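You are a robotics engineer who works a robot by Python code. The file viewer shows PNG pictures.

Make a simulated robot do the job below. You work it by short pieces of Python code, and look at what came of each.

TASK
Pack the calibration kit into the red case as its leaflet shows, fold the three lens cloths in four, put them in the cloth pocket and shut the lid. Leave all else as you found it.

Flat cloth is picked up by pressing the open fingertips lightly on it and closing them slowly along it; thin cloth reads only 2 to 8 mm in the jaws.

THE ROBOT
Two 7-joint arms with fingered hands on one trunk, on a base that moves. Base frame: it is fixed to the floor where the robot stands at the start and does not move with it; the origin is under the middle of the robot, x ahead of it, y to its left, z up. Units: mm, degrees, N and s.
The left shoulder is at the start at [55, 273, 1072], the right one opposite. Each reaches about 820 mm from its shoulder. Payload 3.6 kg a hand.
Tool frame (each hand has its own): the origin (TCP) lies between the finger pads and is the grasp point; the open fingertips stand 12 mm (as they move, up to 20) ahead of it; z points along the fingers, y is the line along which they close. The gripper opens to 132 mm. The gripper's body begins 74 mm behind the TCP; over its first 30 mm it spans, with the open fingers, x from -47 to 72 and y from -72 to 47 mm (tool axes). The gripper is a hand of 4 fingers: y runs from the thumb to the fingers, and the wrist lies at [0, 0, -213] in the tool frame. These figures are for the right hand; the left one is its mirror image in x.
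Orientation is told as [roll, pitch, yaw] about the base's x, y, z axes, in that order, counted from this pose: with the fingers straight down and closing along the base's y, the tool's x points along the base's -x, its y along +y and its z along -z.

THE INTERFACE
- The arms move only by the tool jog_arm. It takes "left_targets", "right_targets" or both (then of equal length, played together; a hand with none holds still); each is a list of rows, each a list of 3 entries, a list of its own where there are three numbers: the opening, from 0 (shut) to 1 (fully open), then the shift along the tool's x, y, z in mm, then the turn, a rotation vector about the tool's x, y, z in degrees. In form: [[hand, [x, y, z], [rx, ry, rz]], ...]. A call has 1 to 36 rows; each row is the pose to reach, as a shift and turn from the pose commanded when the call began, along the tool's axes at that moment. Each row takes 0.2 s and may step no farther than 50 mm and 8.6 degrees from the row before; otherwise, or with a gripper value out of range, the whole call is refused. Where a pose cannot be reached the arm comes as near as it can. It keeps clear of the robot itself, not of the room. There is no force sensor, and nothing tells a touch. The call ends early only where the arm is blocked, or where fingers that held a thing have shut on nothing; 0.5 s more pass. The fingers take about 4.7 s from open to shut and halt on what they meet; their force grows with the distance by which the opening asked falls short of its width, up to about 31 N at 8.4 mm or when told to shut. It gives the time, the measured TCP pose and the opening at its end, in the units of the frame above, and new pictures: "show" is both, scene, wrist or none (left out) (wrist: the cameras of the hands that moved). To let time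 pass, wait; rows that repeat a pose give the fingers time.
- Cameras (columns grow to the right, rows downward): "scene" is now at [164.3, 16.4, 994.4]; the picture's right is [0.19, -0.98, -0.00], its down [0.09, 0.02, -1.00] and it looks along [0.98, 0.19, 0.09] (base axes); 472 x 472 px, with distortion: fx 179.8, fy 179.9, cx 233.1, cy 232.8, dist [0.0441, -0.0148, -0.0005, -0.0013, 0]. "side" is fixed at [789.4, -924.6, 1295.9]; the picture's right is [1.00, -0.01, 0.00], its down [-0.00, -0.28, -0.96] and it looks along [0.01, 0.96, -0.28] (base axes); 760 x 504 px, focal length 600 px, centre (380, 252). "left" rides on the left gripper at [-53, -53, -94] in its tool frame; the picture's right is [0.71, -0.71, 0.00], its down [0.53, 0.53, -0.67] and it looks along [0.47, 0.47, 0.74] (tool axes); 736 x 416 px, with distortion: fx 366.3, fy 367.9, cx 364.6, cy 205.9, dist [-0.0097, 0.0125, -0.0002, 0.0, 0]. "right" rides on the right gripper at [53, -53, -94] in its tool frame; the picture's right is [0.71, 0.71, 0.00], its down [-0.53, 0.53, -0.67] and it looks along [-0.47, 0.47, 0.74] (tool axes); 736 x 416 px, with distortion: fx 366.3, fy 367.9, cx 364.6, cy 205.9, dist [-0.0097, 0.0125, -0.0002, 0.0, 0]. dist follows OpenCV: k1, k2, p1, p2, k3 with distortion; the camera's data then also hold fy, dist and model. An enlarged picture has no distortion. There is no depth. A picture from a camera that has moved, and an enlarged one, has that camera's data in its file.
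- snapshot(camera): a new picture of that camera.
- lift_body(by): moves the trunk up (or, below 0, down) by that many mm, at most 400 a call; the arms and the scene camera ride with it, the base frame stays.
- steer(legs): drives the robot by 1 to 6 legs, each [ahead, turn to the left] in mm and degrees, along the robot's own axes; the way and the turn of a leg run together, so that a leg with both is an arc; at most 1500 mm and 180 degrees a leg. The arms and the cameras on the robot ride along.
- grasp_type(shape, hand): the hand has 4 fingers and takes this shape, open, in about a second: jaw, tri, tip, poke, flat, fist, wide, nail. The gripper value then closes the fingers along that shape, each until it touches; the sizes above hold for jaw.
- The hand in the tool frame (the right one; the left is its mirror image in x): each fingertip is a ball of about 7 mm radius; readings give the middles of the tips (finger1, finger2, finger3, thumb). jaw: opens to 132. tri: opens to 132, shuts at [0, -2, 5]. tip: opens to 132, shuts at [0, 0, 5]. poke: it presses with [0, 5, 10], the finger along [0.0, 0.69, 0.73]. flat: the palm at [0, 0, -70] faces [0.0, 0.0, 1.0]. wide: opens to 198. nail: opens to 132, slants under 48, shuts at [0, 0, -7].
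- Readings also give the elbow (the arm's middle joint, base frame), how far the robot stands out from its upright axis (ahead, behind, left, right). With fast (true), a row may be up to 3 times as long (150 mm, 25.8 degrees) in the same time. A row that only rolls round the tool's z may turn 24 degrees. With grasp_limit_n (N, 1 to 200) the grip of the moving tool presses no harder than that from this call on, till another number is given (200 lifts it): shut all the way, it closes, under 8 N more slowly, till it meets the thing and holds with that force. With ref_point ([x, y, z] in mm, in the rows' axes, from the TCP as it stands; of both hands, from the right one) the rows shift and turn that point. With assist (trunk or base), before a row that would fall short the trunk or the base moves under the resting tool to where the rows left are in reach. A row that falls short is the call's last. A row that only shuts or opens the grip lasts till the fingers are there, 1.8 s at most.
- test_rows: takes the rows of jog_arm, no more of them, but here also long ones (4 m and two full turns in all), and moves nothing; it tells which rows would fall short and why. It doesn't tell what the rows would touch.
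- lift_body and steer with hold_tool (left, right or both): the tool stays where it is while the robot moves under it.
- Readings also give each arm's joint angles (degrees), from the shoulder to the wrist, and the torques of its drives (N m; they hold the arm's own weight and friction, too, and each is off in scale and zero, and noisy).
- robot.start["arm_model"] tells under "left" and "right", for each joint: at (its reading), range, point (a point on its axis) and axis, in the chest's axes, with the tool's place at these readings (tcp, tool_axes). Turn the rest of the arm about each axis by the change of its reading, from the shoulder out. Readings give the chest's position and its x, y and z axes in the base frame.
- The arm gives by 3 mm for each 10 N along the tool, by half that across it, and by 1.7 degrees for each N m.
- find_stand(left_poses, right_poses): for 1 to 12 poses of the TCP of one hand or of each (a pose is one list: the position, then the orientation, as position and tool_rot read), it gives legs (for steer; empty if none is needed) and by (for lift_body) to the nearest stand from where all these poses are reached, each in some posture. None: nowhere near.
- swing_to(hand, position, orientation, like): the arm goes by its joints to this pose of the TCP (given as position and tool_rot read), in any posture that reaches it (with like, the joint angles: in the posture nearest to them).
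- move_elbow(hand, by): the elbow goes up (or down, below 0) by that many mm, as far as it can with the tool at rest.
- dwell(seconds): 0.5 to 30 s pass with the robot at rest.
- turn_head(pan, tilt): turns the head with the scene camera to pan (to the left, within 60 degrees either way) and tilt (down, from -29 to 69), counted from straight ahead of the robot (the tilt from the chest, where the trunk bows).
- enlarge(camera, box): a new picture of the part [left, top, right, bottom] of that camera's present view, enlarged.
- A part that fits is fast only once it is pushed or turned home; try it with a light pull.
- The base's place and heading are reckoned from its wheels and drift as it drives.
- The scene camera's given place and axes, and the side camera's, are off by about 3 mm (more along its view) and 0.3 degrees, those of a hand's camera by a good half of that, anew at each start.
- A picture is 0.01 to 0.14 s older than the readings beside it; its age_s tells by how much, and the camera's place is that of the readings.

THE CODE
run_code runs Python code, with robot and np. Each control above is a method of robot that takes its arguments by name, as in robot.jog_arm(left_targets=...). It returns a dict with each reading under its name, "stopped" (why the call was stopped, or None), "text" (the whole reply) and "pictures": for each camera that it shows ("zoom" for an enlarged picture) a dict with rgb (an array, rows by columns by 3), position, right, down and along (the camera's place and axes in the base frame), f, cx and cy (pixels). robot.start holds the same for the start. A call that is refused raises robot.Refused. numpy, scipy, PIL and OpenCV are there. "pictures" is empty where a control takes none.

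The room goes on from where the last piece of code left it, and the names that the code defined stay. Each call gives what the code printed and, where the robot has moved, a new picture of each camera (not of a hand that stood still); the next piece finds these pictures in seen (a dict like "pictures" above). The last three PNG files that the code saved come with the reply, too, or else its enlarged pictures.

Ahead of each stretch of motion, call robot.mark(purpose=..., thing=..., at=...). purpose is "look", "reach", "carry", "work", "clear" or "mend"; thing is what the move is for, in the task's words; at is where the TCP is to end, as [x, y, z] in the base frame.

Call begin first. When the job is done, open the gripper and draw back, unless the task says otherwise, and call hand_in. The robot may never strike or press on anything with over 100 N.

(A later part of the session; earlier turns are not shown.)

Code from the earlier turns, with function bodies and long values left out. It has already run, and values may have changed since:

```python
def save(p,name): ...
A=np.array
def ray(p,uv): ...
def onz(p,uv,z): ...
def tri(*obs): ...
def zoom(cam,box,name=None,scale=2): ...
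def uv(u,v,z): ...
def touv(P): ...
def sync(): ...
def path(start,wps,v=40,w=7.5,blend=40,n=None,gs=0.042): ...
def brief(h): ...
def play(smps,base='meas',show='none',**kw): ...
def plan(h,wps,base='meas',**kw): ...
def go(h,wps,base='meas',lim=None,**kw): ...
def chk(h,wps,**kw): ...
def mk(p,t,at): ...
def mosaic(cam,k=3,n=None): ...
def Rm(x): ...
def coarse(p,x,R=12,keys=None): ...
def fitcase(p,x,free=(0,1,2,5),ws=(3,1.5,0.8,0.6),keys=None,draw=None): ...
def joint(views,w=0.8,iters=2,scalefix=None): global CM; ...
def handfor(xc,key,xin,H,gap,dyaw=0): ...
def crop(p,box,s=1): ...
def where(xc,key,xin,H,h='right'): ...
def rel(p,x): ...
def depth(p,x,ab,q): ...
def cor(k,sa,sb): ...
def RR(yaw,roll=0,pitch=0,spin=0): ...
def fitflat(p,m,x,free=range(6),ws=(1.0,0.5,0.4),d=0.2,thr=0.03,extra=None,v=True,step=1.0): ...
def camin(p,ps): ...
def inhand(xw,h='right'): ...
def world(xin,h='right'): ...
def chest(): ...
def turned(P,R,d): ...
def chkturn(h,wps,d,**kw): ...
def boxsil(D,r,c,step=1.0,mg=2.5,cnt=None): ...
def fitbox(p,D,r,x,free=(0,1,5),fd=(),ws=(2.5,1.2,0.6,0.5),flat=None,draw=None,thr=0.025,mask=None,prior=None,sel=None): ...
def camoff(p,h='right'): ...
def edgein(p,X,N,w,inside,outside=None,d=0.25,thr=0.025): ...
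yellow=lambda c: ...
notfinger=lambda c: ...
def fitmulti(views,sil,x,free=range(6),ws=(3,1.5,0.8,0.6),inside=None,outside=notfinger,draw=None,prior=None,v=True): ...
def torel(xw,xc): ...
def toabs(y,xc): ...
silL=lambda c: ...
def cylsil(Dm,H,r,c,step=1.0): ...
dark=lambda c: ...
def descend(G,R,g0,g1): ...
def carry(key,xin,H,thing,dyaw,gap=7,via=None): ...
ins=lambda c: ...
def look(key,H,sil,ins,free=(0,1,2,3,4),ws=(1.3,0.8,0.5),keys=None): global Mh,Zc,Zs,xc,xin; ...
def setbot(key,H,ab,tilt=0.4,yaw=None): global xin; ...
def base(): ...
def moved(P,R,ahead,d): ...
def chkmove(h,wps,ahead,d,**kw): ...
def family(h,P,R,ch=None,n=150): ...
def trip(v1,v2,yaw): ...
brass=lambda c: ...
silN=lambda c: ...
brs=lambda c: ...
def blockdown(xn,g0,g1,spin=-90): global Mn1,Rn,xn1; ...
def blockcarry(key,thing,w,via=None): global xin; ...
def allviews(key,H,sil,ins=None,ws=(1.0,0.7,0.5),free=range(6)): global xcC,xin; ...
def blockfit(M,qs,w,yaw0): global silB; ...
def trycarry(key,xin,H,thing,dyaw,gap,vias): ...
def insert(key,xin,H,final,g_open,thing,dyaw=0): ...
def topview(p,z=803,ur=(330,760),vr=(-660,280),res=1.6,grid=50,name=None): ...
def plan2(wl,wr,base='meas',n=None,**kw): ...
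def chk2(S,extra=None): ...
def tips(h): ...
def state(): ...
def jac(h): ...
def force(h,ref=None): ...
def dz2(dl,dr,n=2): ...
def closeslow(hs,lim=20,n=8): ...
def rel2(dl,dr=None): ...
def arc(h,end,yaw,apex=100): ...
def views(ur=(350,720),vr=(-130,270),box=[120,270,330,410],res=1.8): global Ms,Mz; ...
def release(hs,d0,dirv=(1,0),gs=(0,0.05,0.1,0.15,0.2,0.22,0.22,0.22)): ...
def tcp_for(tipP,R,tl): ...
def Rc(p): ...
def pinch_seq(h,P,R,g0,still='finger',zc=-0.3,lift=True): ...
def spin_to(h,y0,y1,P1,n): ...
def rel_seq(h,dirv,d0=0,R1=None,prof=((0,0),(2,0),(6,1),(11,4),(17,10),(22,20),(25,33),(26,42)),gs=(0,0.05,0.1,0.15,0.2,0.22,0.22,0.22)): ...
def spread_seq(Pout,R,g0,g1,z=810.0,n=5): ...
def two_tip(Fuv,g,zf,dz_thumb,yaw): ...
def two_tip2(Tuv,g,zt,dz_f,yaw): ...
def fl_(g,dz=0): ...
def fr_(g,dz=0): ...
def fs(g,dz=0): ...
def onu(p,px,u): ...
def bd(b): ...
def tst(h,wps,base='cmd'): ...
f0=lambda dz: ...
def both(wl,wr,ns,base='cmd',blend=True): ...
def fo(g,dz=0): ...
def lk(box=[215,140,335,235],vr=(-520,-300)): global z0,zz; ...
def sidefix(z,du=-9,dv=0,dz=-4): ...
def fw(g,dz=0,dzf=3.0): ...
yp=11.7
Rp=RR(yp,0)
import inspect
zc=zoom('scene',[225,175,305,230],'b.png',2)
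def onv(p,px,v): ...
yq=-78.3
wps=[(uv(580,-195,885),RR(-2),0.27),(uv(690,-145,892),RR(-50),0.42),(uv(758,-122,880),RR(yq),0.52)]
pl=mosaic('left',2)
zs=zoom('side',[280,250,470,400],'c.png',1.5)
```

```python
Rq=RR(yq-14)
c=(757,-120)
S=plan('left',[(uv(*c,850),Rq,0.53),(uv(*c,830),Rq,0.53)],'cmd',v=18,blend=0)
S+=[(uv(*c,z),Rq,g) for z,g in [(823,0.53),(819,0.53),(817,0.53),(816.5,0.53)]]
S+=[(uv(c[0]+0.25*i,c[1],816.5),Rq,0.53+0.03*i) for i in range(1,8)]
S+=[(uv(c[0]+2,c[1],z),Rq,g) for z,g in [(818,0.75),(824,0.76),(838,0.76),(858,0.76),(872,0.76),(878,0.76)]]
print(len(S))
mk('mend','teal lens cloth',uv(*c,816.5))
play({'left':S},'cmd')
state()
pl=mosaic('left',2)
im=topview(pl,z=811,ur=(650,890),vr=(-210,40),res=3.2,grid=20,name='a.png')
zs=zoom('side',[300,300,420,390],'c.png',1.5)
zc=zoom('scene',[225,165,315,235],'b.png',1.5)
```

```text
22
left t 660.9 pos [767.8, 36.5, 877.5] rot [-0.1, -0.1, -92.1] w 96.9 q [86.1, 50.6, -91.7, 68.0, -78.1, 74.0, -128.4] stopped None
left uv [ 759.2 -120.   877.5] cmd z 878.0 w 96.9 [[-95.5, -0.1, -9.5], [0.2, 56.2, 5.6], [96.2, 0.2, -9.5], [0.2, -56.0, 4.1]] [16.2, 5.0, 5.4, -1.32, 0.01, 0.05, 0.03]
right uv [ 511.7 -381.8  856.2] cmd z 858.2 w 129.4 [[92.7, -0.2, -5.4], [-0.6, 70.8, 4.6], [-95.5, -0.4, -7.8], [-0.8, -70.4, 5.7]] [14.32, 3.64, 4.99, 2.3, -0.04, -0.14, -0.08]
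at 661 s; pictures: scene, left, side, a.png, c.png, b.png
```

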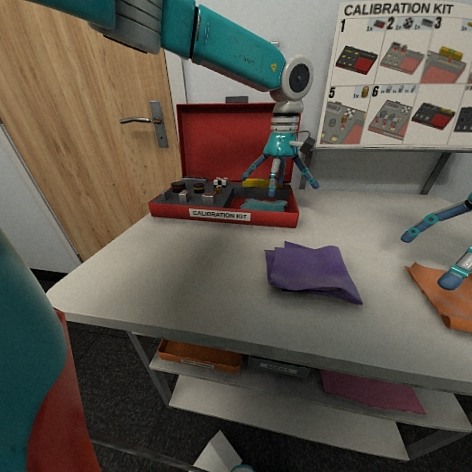

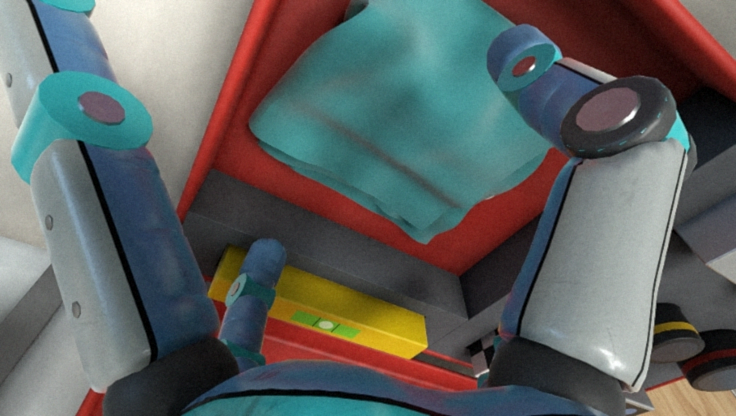

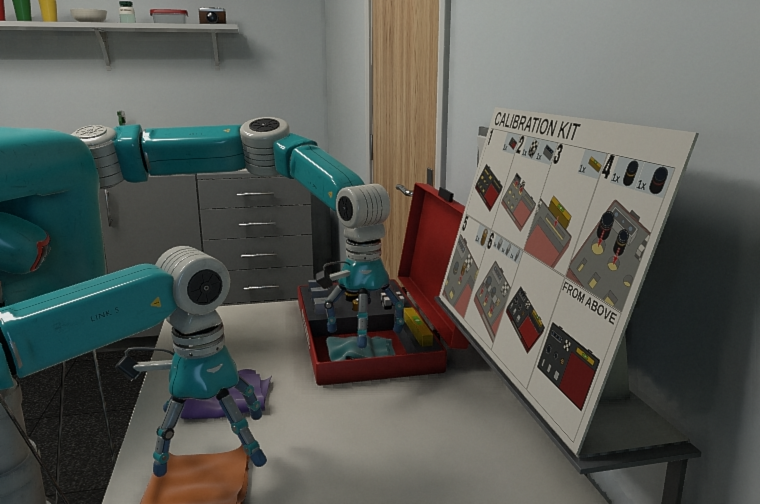

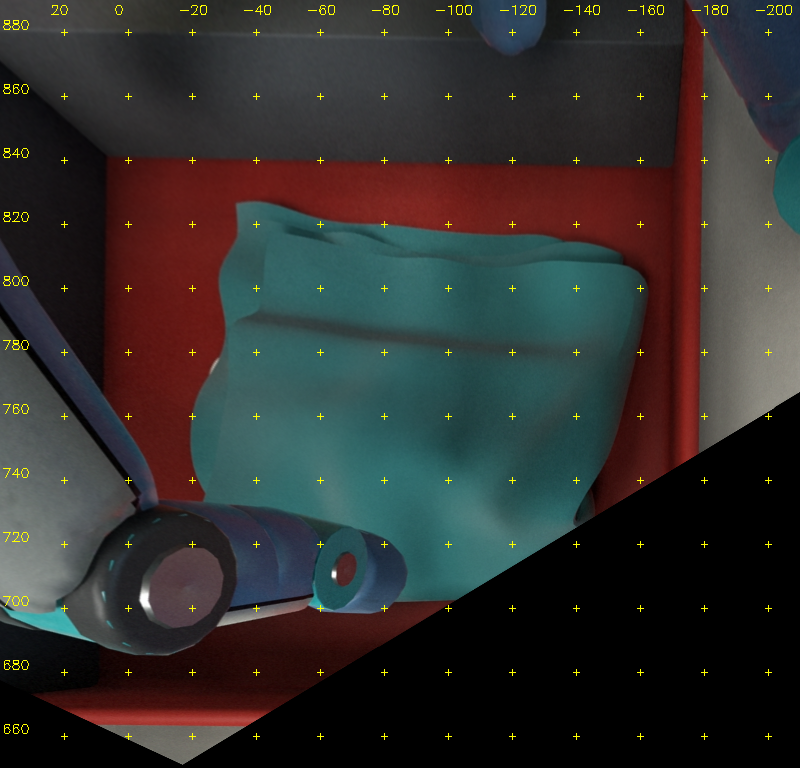

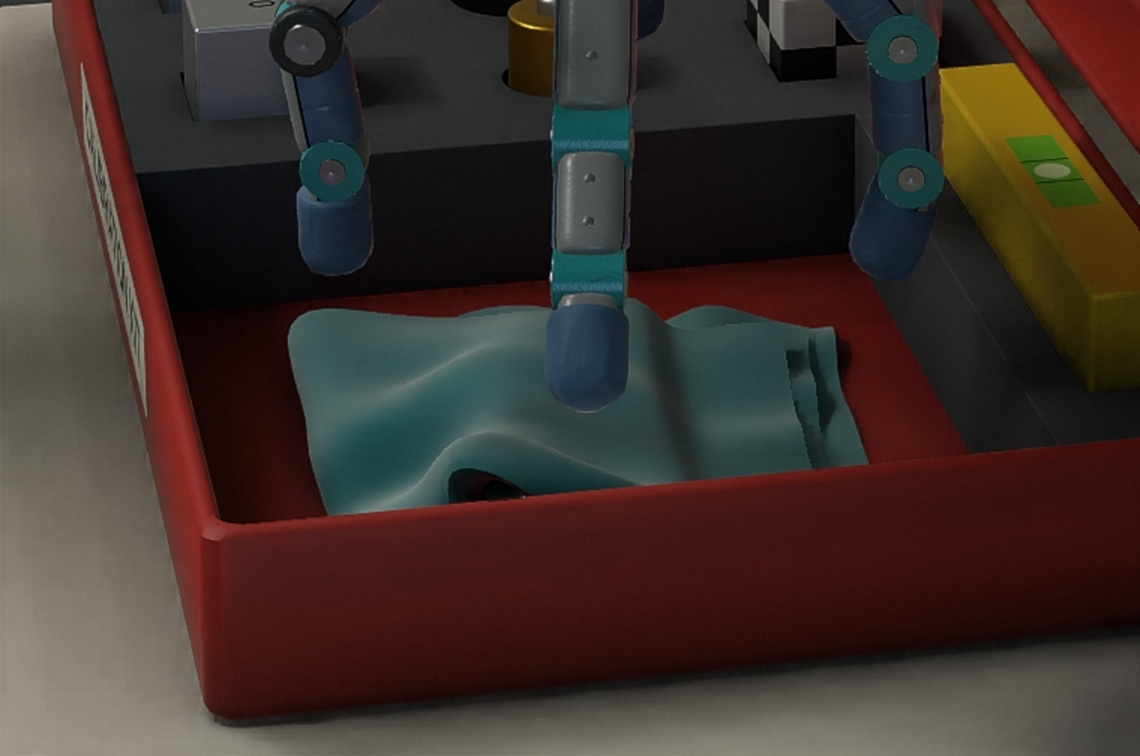

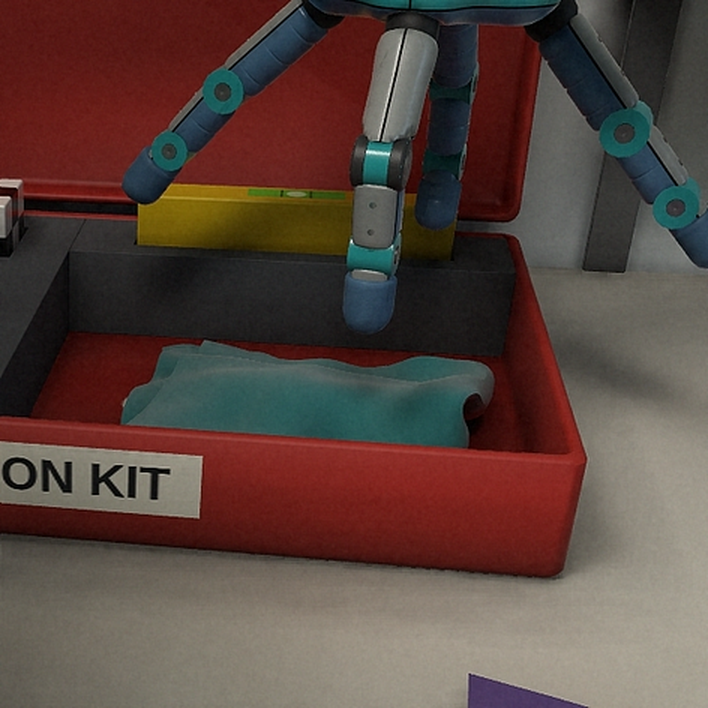

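```python
for nm,a,b in [('hump',(480,368),(485,432))]:
    X,e=tri((zc,a),(zs,b)); print(nm,touv(X).round(1),np.round(e,1))
for b in [(485,432),(450,490),(380,510),(530,495),(640,483)]:
    print(b,onv(zs,b,-140).round(1))
save(pl,'b.png')
```

```text
hump [ 728.3 -150.3  850.3] [3.9 3.9]
(485, 432) [ 731.3 -140.   849.4]
(450, 490) [ 723.9 -140.   837.2]
(380, 510) [ 709.5 -140.   834.2]
(530, 495) [ 740.4 -140.   834.4]
(640, 483) [ 763.2 -140.   834.7]
at 661 s; pictures: b.png
```

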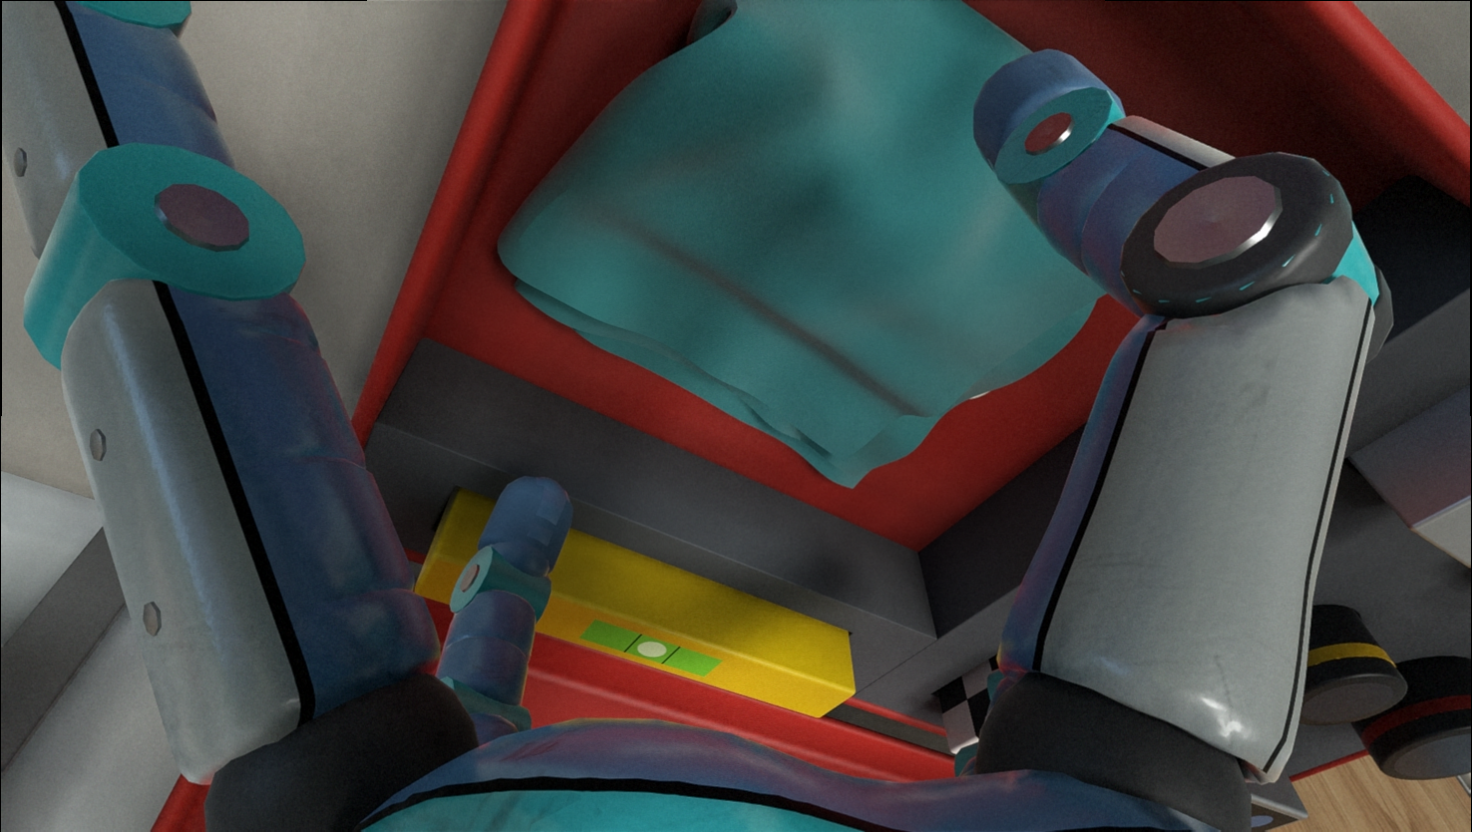

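```python
Rq=RR(yq-4)
c=(749,-136)
S=plan('left',[(uv(*c,856),Rq,0.58),(uv(*c,832),Rq,0.58)],'cmd',v=14,blend=0,gs=0.04)
S+=[(uv(*c,z),Rq,g) for z,g in [(824,0.58),(819,0.58),(817,0.58),(816.5,0.58)]]
S+=[(uv(c[0]-0.3*i,c[1],816.5),Rq,0.58+0.03*i) for i in range(1,5)]
S+=[(uv(c[0]-1.2,c[1],z),Rq,g) for z,g in [(818,0.71),(824,0.72),(838,0.72),(858,0.72)]]
n1=len(S)
S+=path(S[-1],[(uv(745,-139,886),Rq,0.68),(uv(690,-155,895),RR(-50),0.52),(uv(580,-200,885),RR(-2),0.3),(uv(521,-232,858),RR(yp,1),0.22)],v=34,blend=40)
print(n1,len(S))
mk('mend','teal lens cloth',uv(*c,816.5))
r=play({'left':S[:n1+2]},'cmd')
if not r['stopped']:
    mk('reach','purple lens cloth',S[-1][0])
    play({'left':S[n1+2:]},'cmd')
state()
pl=mosaic('left',2)
im=topview(pl,z=808,ur=(420,640),vr=(-290,-70),res=3.5,grid=20,name='a.png')
zs=zoom('side',[300,300,420,390],'c.png',1.5)
zc=zoom('scene',[225,165,315,235],'b.png',1.5)
```

```text
20 36
left t 666.1 pos [754.1, 13.4, 884.2] rot [-0.1, 0.0, -80.2] w 87.1 q [87.4, 49.0, -91.3, 70.1, -78.5, 74.7, -112.4] stopped None
left t 669.4 pos [557.4, -122.1, 856.9] rot [0.8, 0.0, 11.7] w 29.7 q [97.1, 33.1, -99.6, 95.4, -82.0, 65.3, 21.1] stopped None
left uv [ 521.1 -232.6  856.9] cmd z 858.0 w 29.7 [[-95.8, -0.2, -9.1], [-0.6, 20.1, 4.6], [94.6, 0.4, -9.4], [-0.5, -21.2, 4.3]] [14.65, 4.99, 5.59, -0.64, 0.0, -0.06, -0.02]
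right uv [ 511.8 -381.8  856.3] cmd z 858.2 w 129.4 [[92.7, -0.2, -5.4], [-0.6, 70.8, 4.6], [-95.5, -0.4, -7.8], [-0.8, -70.4, 5.7]] [14.13, 3.91, 5.29, 2.06, -0.04, -0.11, -0.1]
at 669 s; pictures: scene, left, side, a.png, c.png, b.png
```

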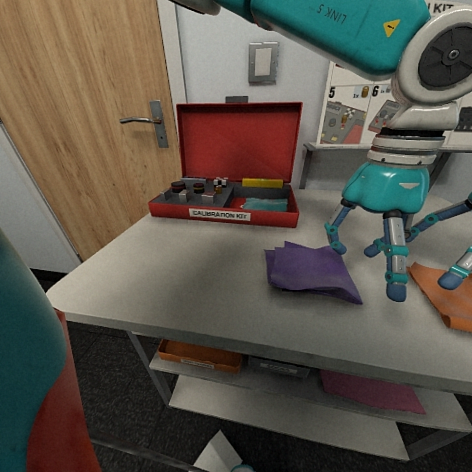

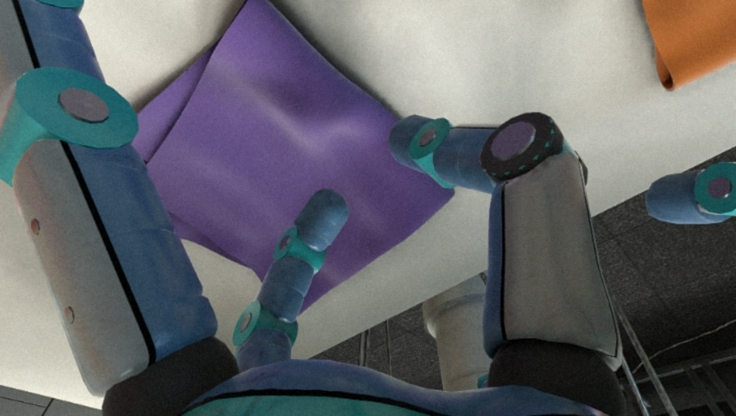

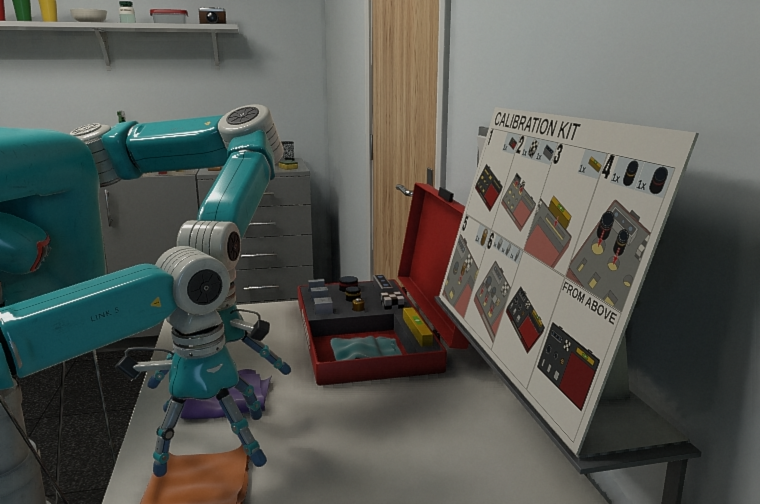

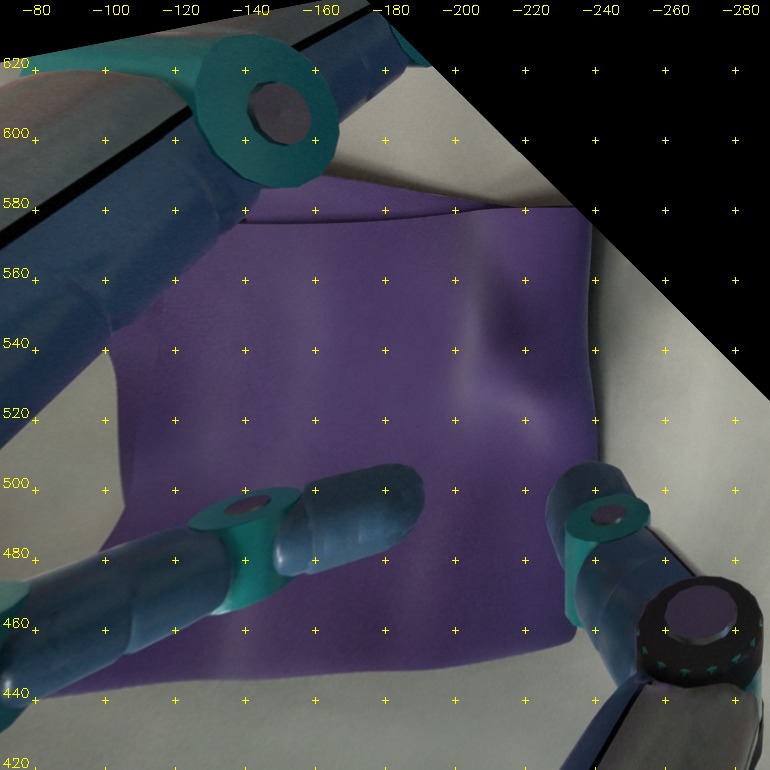

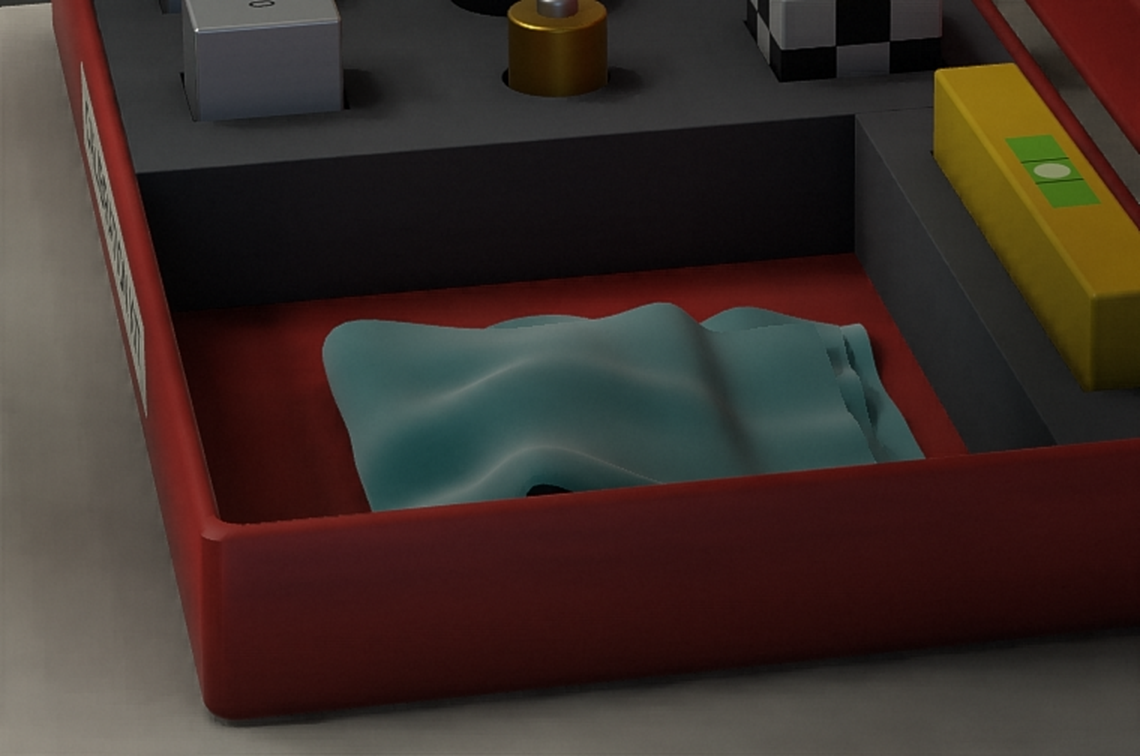

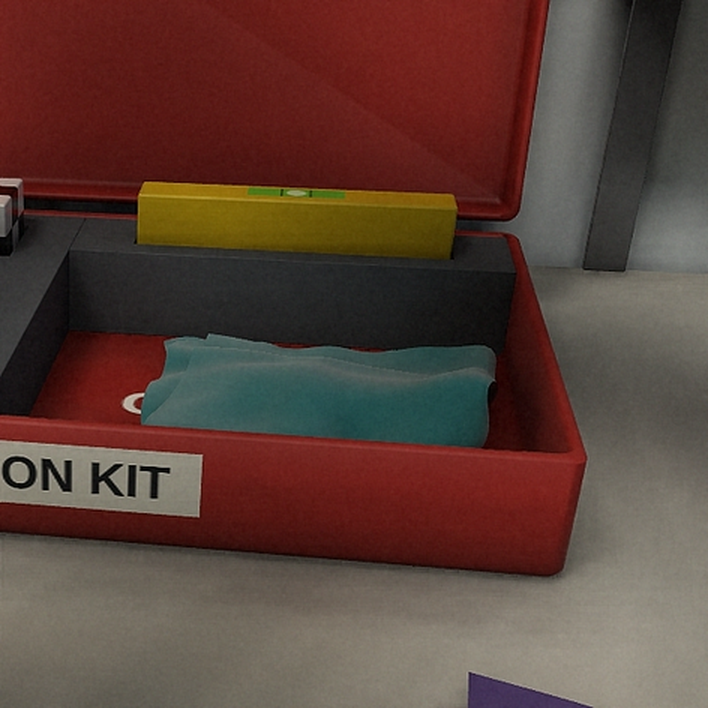

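```python
R1=RR(yp,1)
c=(520,-232)
S=[(uv(*c,z),R1,0.22) for z in (850,836,824,817,813,811,811)]
S+=[(uv(*c,811),R1,g) for g in (0.19,0.16,0.13,0.10,0.07,0.04,0.0,0.0)]
mk('reach','purple lens cloth',S[-1][0])
r=play({'left':S},'cmd',grasp_limit_n=14)
state()
pl=mosaic('left',2); save(pl,'a.png')
zc=zoom('scene',[250,200,400,330],'b.png',1.5)
```

```text
left t 673.4 pos [556.0, -122.3, 810.9] rot [1.1, 0.0, 11.7] w 11.8 q [92.8, 29.9, -102.0, 92.4, -85.9, 62.3, 21.6] stopped None
left uv [ 519.6 -232.5  810.9] cmd z 811.0 w 11.8 [[-81.8, -0.5, 1.1], [0.4, 5.0, 1.4], [77.4, -0.2, 5.0], [0.2, -7.3, 2.6]] [14.24, 4.22, 5.07, -0.73, 0.0, 0.08, 0.01]
right uv [ 511.7 -381.9  856.3] cmd z 858.2 w 129.4 [[92.7, -0.2, -5.4], [-0.6, 70.8, 4.6], [-95.5, -0.4, -7.8], [-0.8, -70.4, 5.7]] [14.56, 3.46, 5.08, 2.21, -0.04, -0.19, -0.09]
at 673 s; pictures: scene, left, side, a.png, b.png
```

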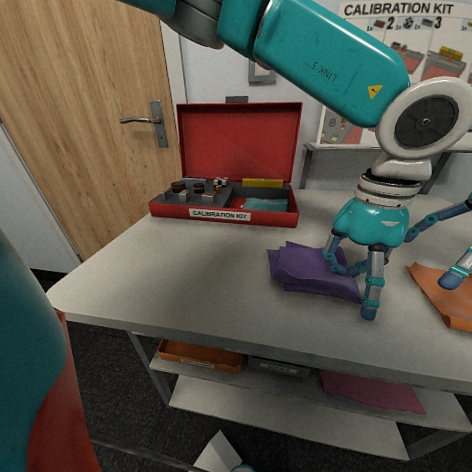

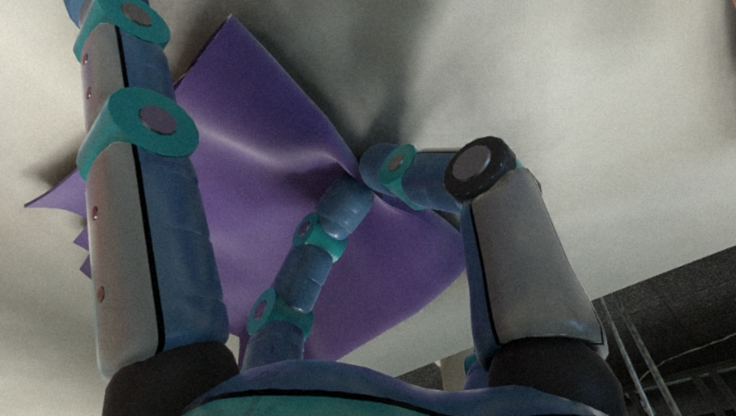

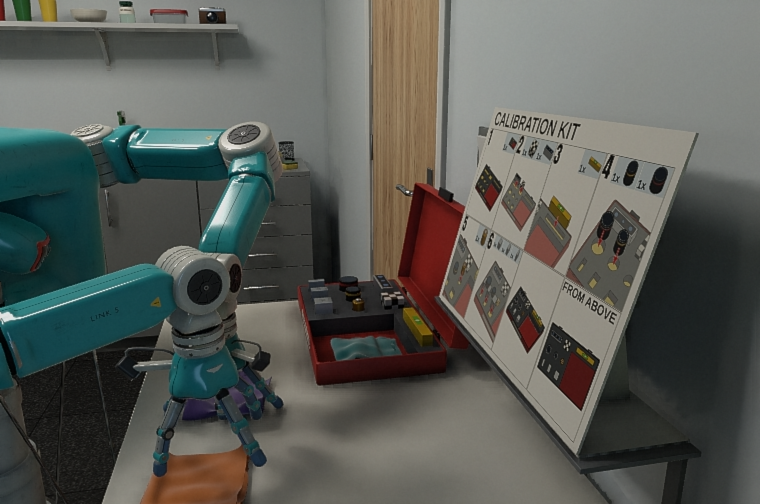

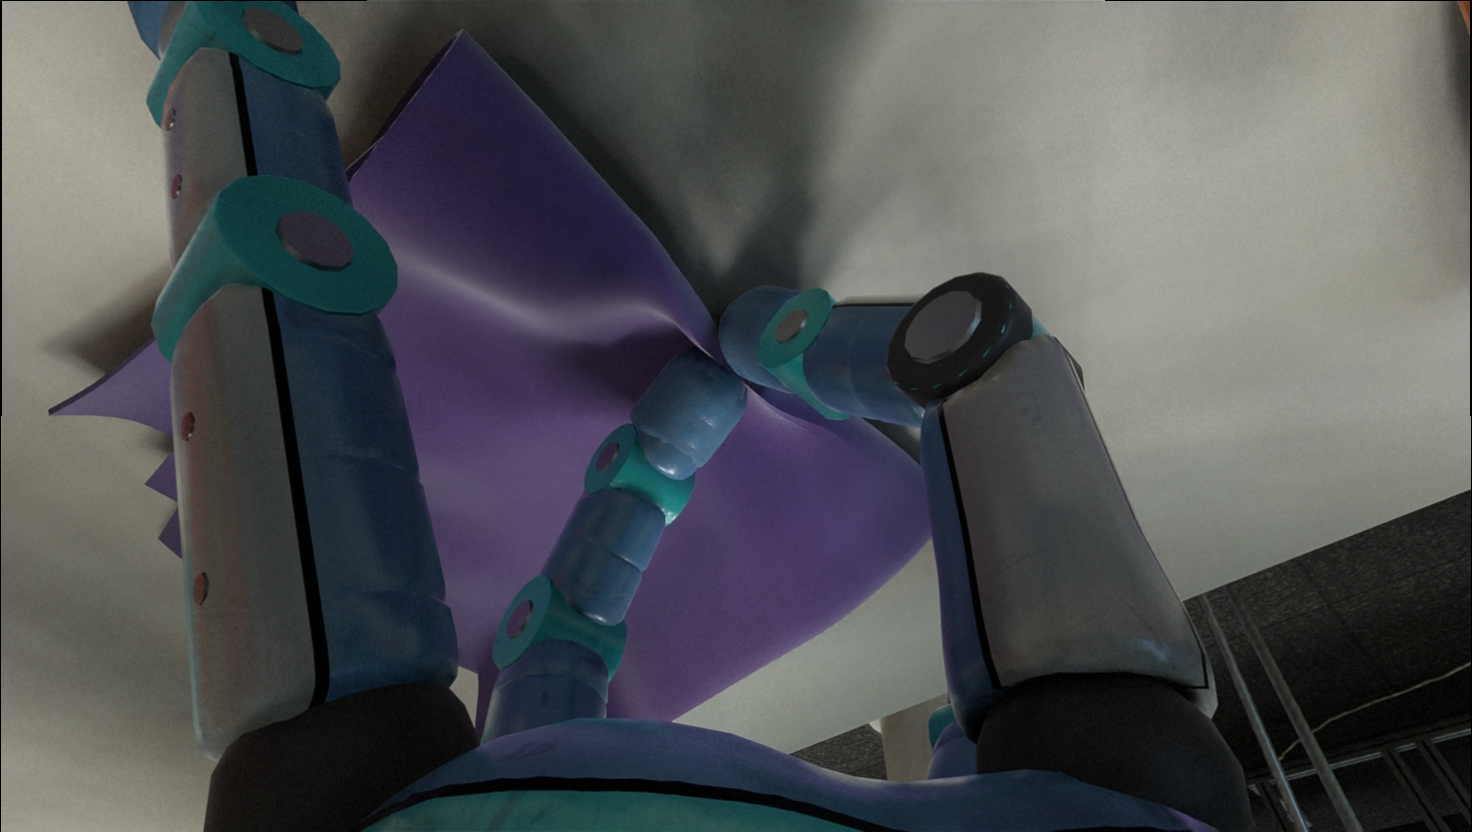

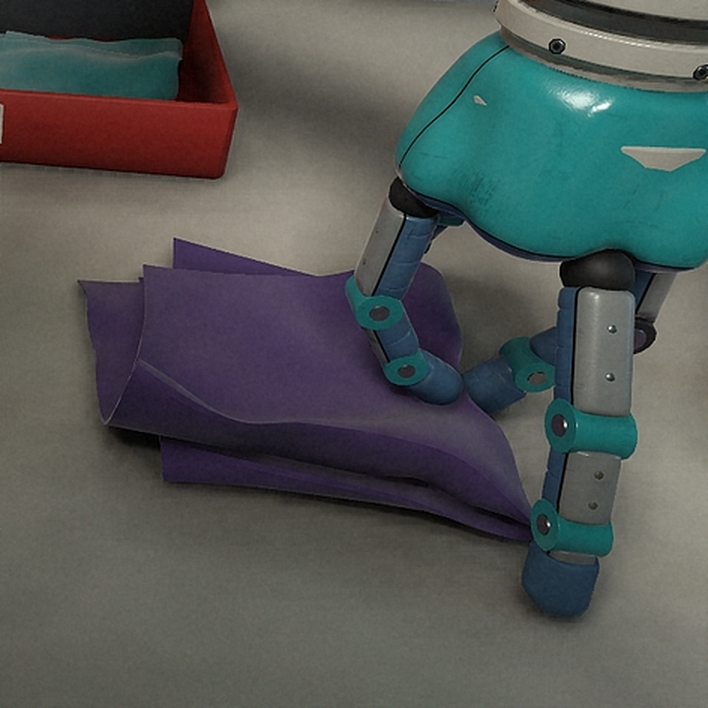

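```python
wps=[(uv(520,-225,835),RR(yp,1),None),(uv(520,-208,875),Rp,None),(uv(520,-195,950),Rp,None),(uv(545,-188,998),Rp,None),(uv(650,-160,1003),Rp,None),(uv(757,-135,998),Rp,None)]
print(tst('left',wps))
mk('carry','purple lens cloth',wps[-1][0])
S=plan('left',wps,'cmd',v=20,blend=40); print(len(S))
play({'left':S},'cmd')
state()
zs=zoom('side',[280,200,490,400],'a.png',1.5)
zc=zoom('scene',[180,70,370,260],'b.png',1.5)
```

```text
(19, 'every row is in reach')
23
left t 678.4 pos [768.7, 20.7, 996.9] rot [0.2, 0.3, 11.6] w 11.8 q [99.6, 51.5, -94.2, 65.2, -69.4, 84.1, -26.3] stopped None
left uv [ 756.9 -135.6  996.9] cmd z 998.0 w 11.8 [[-84.6, 0.3, 0.3], [-0.5, 4.8, 1.4], [74.7, 0.1, 3.8], [0.2, -7.3, 2.6]] [15.87, 4.67, 4.97, -1.7, -0.1, -0.03, 0.02]
right uv [ 511.8 -381.8  856.2] cmd z 858.2 w 129.4 [[92.7, -0.2, -5.4], [-0.6, 70.8, 4.6], [-95.5, -0.4, -7.8], [-0.8, -70.4, 5.7]] [14.51, 3.95, 5.04, 2.03, -0.08, -0.18, -0.09]
at 679 s; pictures: scene, left, side, a.png, b.png
```

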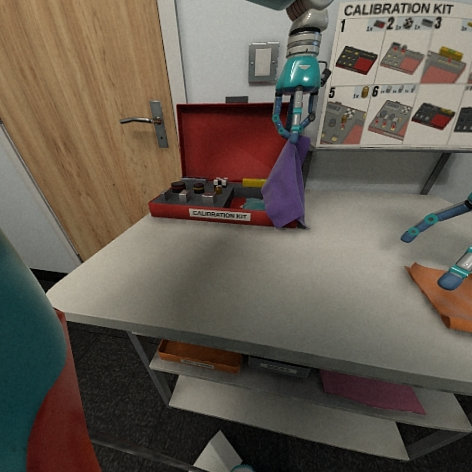

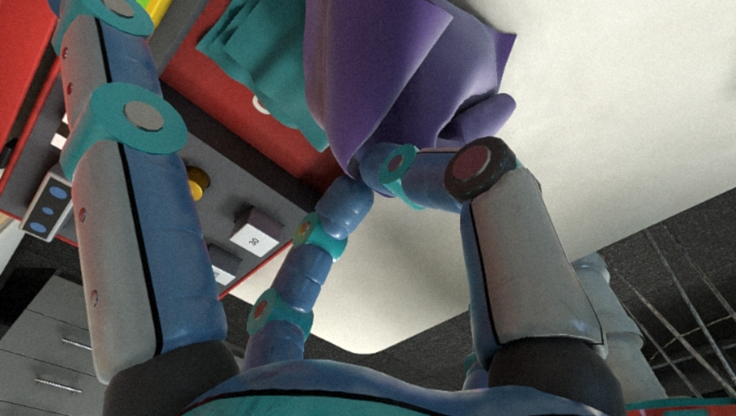

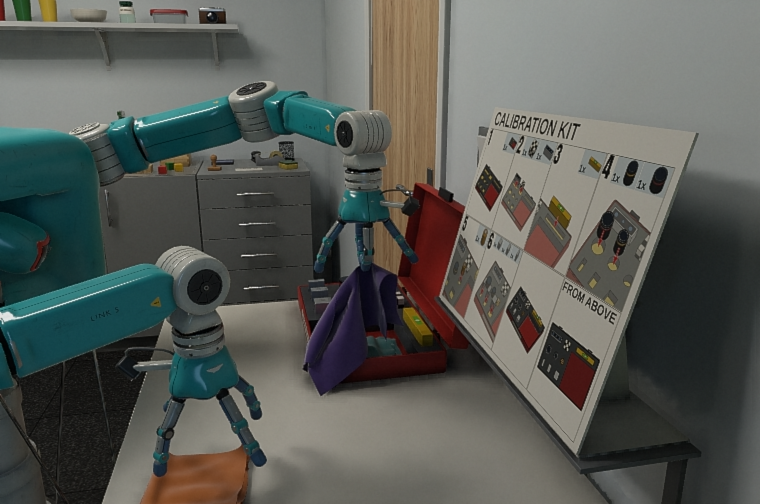

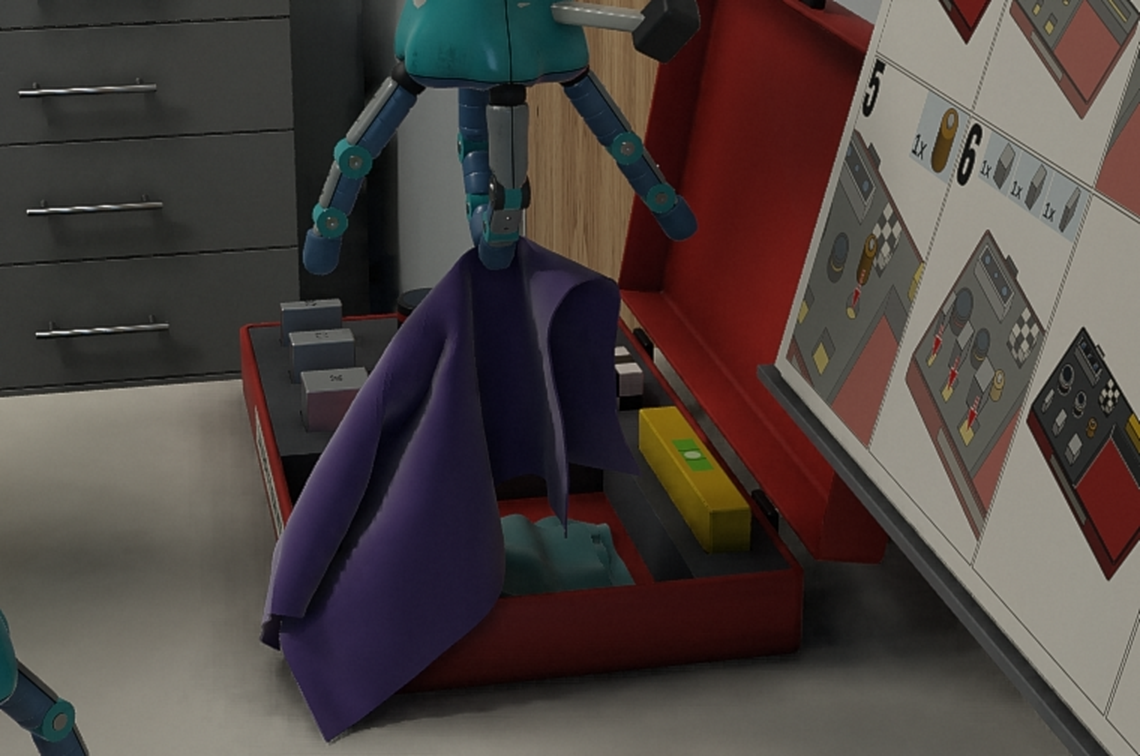

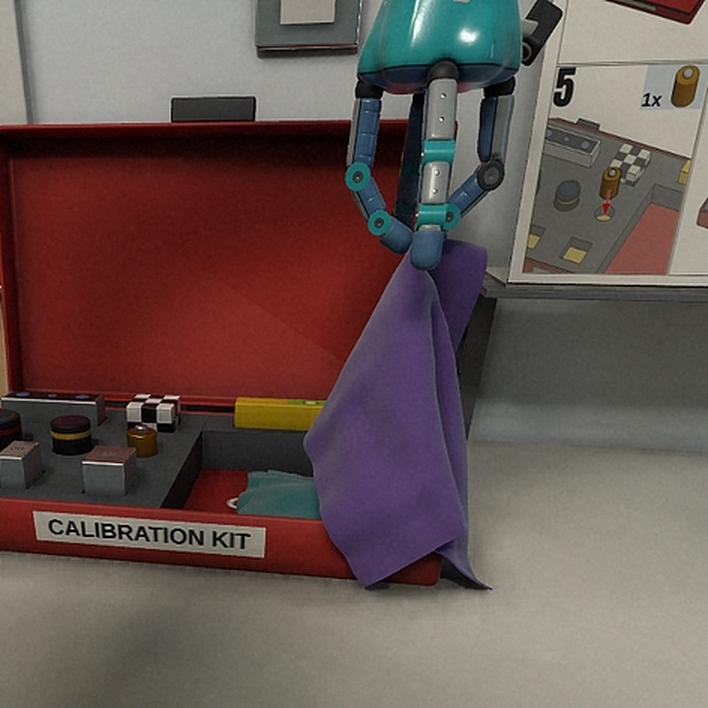

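```python
import types
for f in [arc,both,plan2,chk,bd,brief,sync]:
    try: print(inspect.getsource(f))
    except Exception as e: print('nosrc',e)
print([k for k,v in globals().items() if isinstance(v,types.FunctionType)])
Ms=mosaic('scene',2); save(Ms,'a.png')
im=topview(Ms,z=802,ur=(280,900),vr=(-600,300),res=1.2,name='b.png')
pl=mosaic('left',2); save(pl,'c.png')
```

```text
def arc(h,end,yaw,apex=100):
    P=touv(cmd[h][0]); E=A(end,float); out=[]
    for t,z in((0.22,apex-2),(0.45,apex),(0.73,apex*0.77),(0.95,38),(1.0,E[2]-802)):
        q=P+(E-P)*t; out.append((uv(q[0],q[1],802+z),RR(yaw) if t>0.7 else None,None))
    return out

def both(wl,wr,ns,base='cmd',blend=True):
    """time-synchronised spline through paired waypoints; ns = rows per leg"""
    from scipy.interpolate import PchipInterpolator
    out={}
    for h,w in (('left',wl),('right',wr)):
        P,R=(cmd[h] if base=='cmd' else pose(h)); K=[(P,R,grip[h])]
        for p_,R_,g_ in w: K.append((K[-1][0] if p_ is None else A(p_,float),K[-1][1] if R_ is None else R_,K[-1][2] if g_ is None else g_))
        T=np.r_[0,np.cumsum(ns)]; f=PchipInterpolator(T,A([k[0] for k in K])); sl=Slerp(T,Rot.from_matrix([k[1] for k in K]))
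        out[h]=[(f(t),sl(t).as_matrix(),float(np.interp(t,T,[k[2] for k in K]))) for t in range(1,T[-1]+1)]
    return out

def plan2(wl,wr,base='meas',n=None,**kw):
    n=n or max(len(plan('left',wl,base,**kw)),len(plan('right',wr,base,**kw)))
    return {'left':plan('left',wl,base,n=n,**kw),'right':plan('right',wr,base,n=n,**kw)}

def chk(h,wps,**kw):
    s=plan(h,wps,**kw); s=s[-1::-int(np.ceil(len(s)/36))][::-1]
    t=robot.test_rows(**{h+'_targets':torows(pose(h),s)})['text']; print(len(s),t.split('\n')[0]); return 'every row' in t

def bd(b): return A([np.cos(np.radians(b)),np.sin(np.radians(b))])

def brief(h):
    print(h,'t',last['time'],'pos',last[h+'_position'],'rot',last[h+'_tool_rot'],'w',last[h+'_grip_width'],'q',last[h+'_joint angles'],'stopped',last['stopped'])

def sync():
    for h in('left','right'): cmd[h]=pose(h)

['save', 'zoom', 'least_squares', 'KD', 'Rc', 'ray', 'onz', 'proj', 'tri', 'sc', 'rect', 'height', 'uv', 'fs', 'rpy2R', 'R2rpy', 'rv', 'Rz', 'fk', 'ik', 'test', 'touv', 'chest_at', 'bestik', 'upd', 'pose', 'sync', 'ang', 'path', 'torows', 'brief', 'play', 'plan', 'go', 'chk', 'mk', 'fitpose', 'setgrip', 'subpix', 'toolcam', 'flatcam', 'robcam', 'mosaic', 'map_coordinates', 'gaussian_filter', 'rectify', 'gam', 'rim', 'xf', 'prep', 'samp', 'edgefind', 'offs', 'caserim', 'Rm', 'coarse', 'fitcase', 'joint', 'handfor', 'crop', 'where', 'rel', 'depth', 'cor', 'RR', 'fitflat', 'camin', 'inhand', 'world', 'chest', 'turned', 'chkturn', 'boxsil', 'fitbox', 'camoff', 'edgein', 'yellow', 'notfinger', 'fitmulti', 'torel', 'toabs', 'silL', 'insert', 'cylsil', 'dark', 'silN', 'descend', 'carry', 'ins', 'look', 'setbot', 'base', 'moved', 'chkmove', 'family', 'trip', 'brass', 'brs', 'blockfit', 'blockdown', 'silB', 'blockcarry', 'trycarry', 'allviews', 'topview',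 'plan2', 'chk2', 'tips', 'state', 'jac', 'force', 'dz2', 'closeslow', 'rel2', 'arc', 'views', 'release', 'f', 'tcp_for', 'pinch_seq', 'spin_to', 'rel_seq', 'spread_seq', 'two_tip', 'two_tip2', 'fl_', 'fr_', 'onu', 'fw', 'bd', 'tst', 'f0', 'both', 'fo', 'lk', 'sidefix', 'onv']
at 680 s; pictures: a.png, b.png, c.png
```

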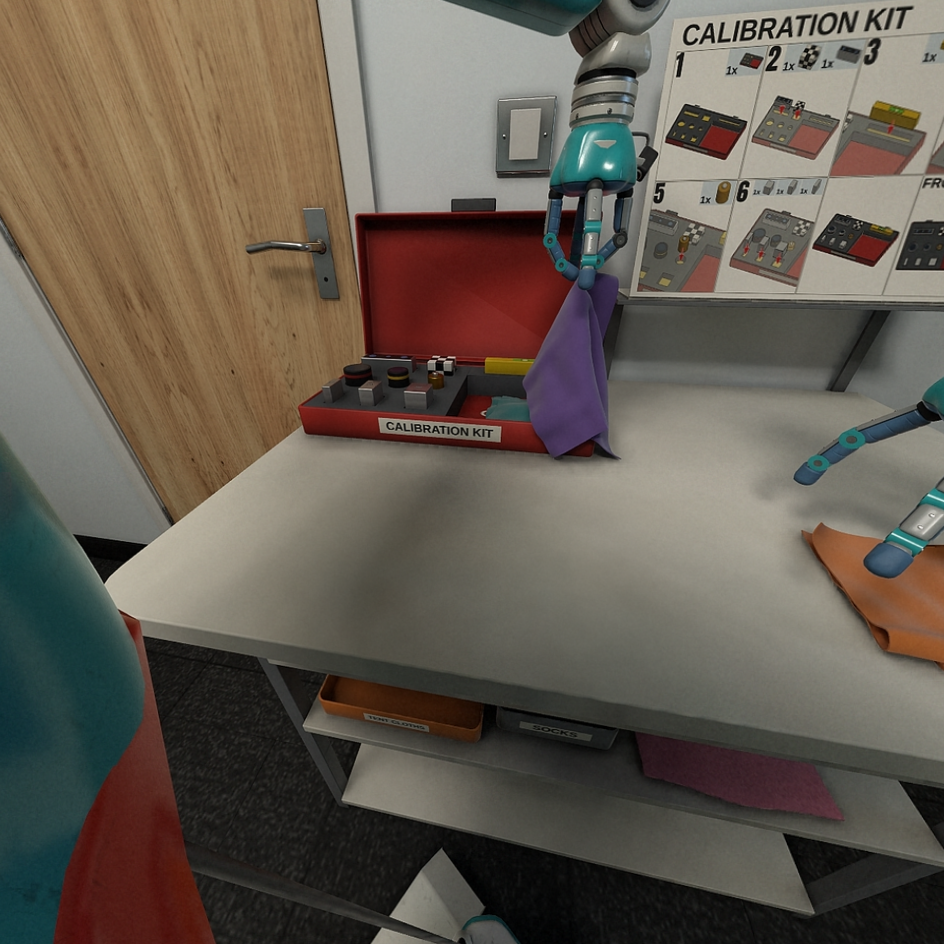

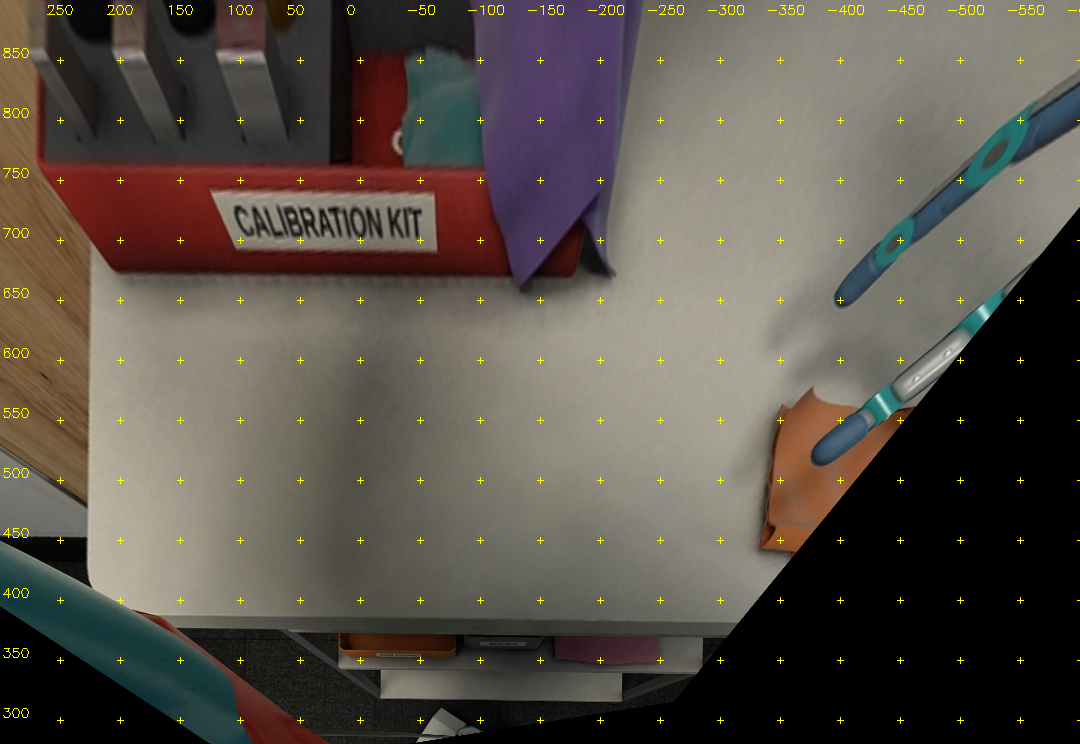

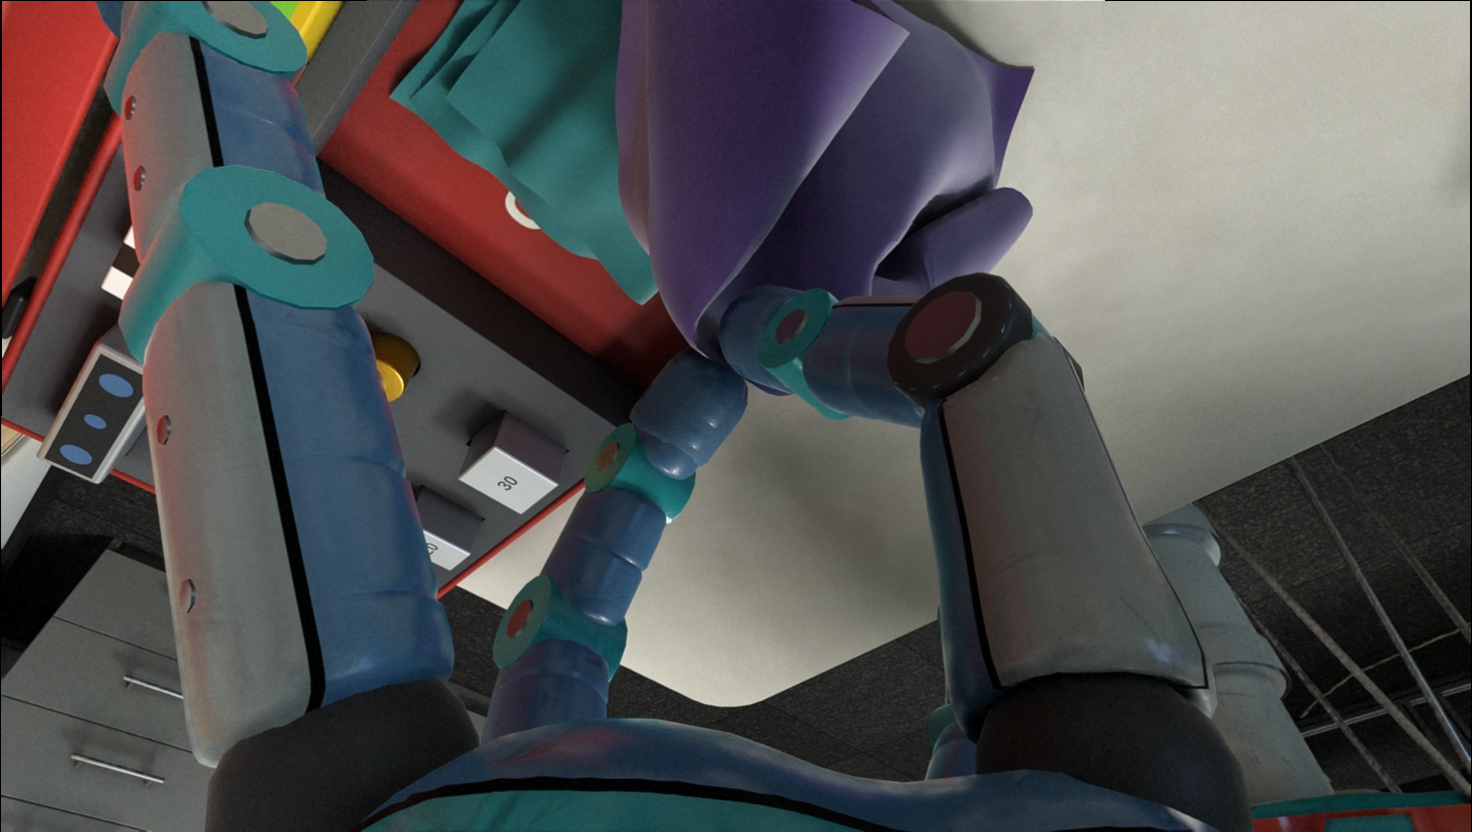

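```python
wps=[(uv(735,-138,1040),Rp,None),(uv(640,-145,1058),Rp,None),(uv(500,-150,1056),Rp,None),(uv(455,-150,1052),Rp,None)]
print(tst('left',wps))
mk('mend','purple lens cloth',wps[-1][0])
go('left',wps,'cmd',v=24,blend=50)
state()
zs=zoom('side',[100,190,330,440],'a.png',1.5)
zc=zoom('scene',[220,20,472,330],'b.png',2)
zt=zoom('side',[300,280,460,390],'c.png',1)
```

```text
(16, 'every row is in reach')
left t 683.5 pos [475.8, -54.7, 1051.4] rot [0.2, 0.3, 11.7] w 11.8 q [116.7, 52.8, -87.3, 120.0, -62.5, 77.4, 29.2] stopped None
left uv [ 454.8 -150.  1051.4] cmd z 1052.0 w 11.8 [[-84.6, 0.3, 0.3], [-0.5, 4.8, 1.4], [74.7, 0.1, 3.8], [0.2, -7.3, 2.6]] [11.38, 3.18, 5.32, -2.51, 0.0, -0.03, -0.03]
right uv [ 511.7 -381.8  856.3] cmd z 858.2 w 129.4 [[92.7, -0.2, -5.4], [-0.6, 70.8, 4.6], [-95.5, -0.4, -7.8], [-0.8, -70.4, 5.7]] [14.61, 4.14, 4.98, 2.71, -0.03, -0.13, -0.13]
at 685 s; pictures: scene, left, side, a.png, b.png, c.png
```

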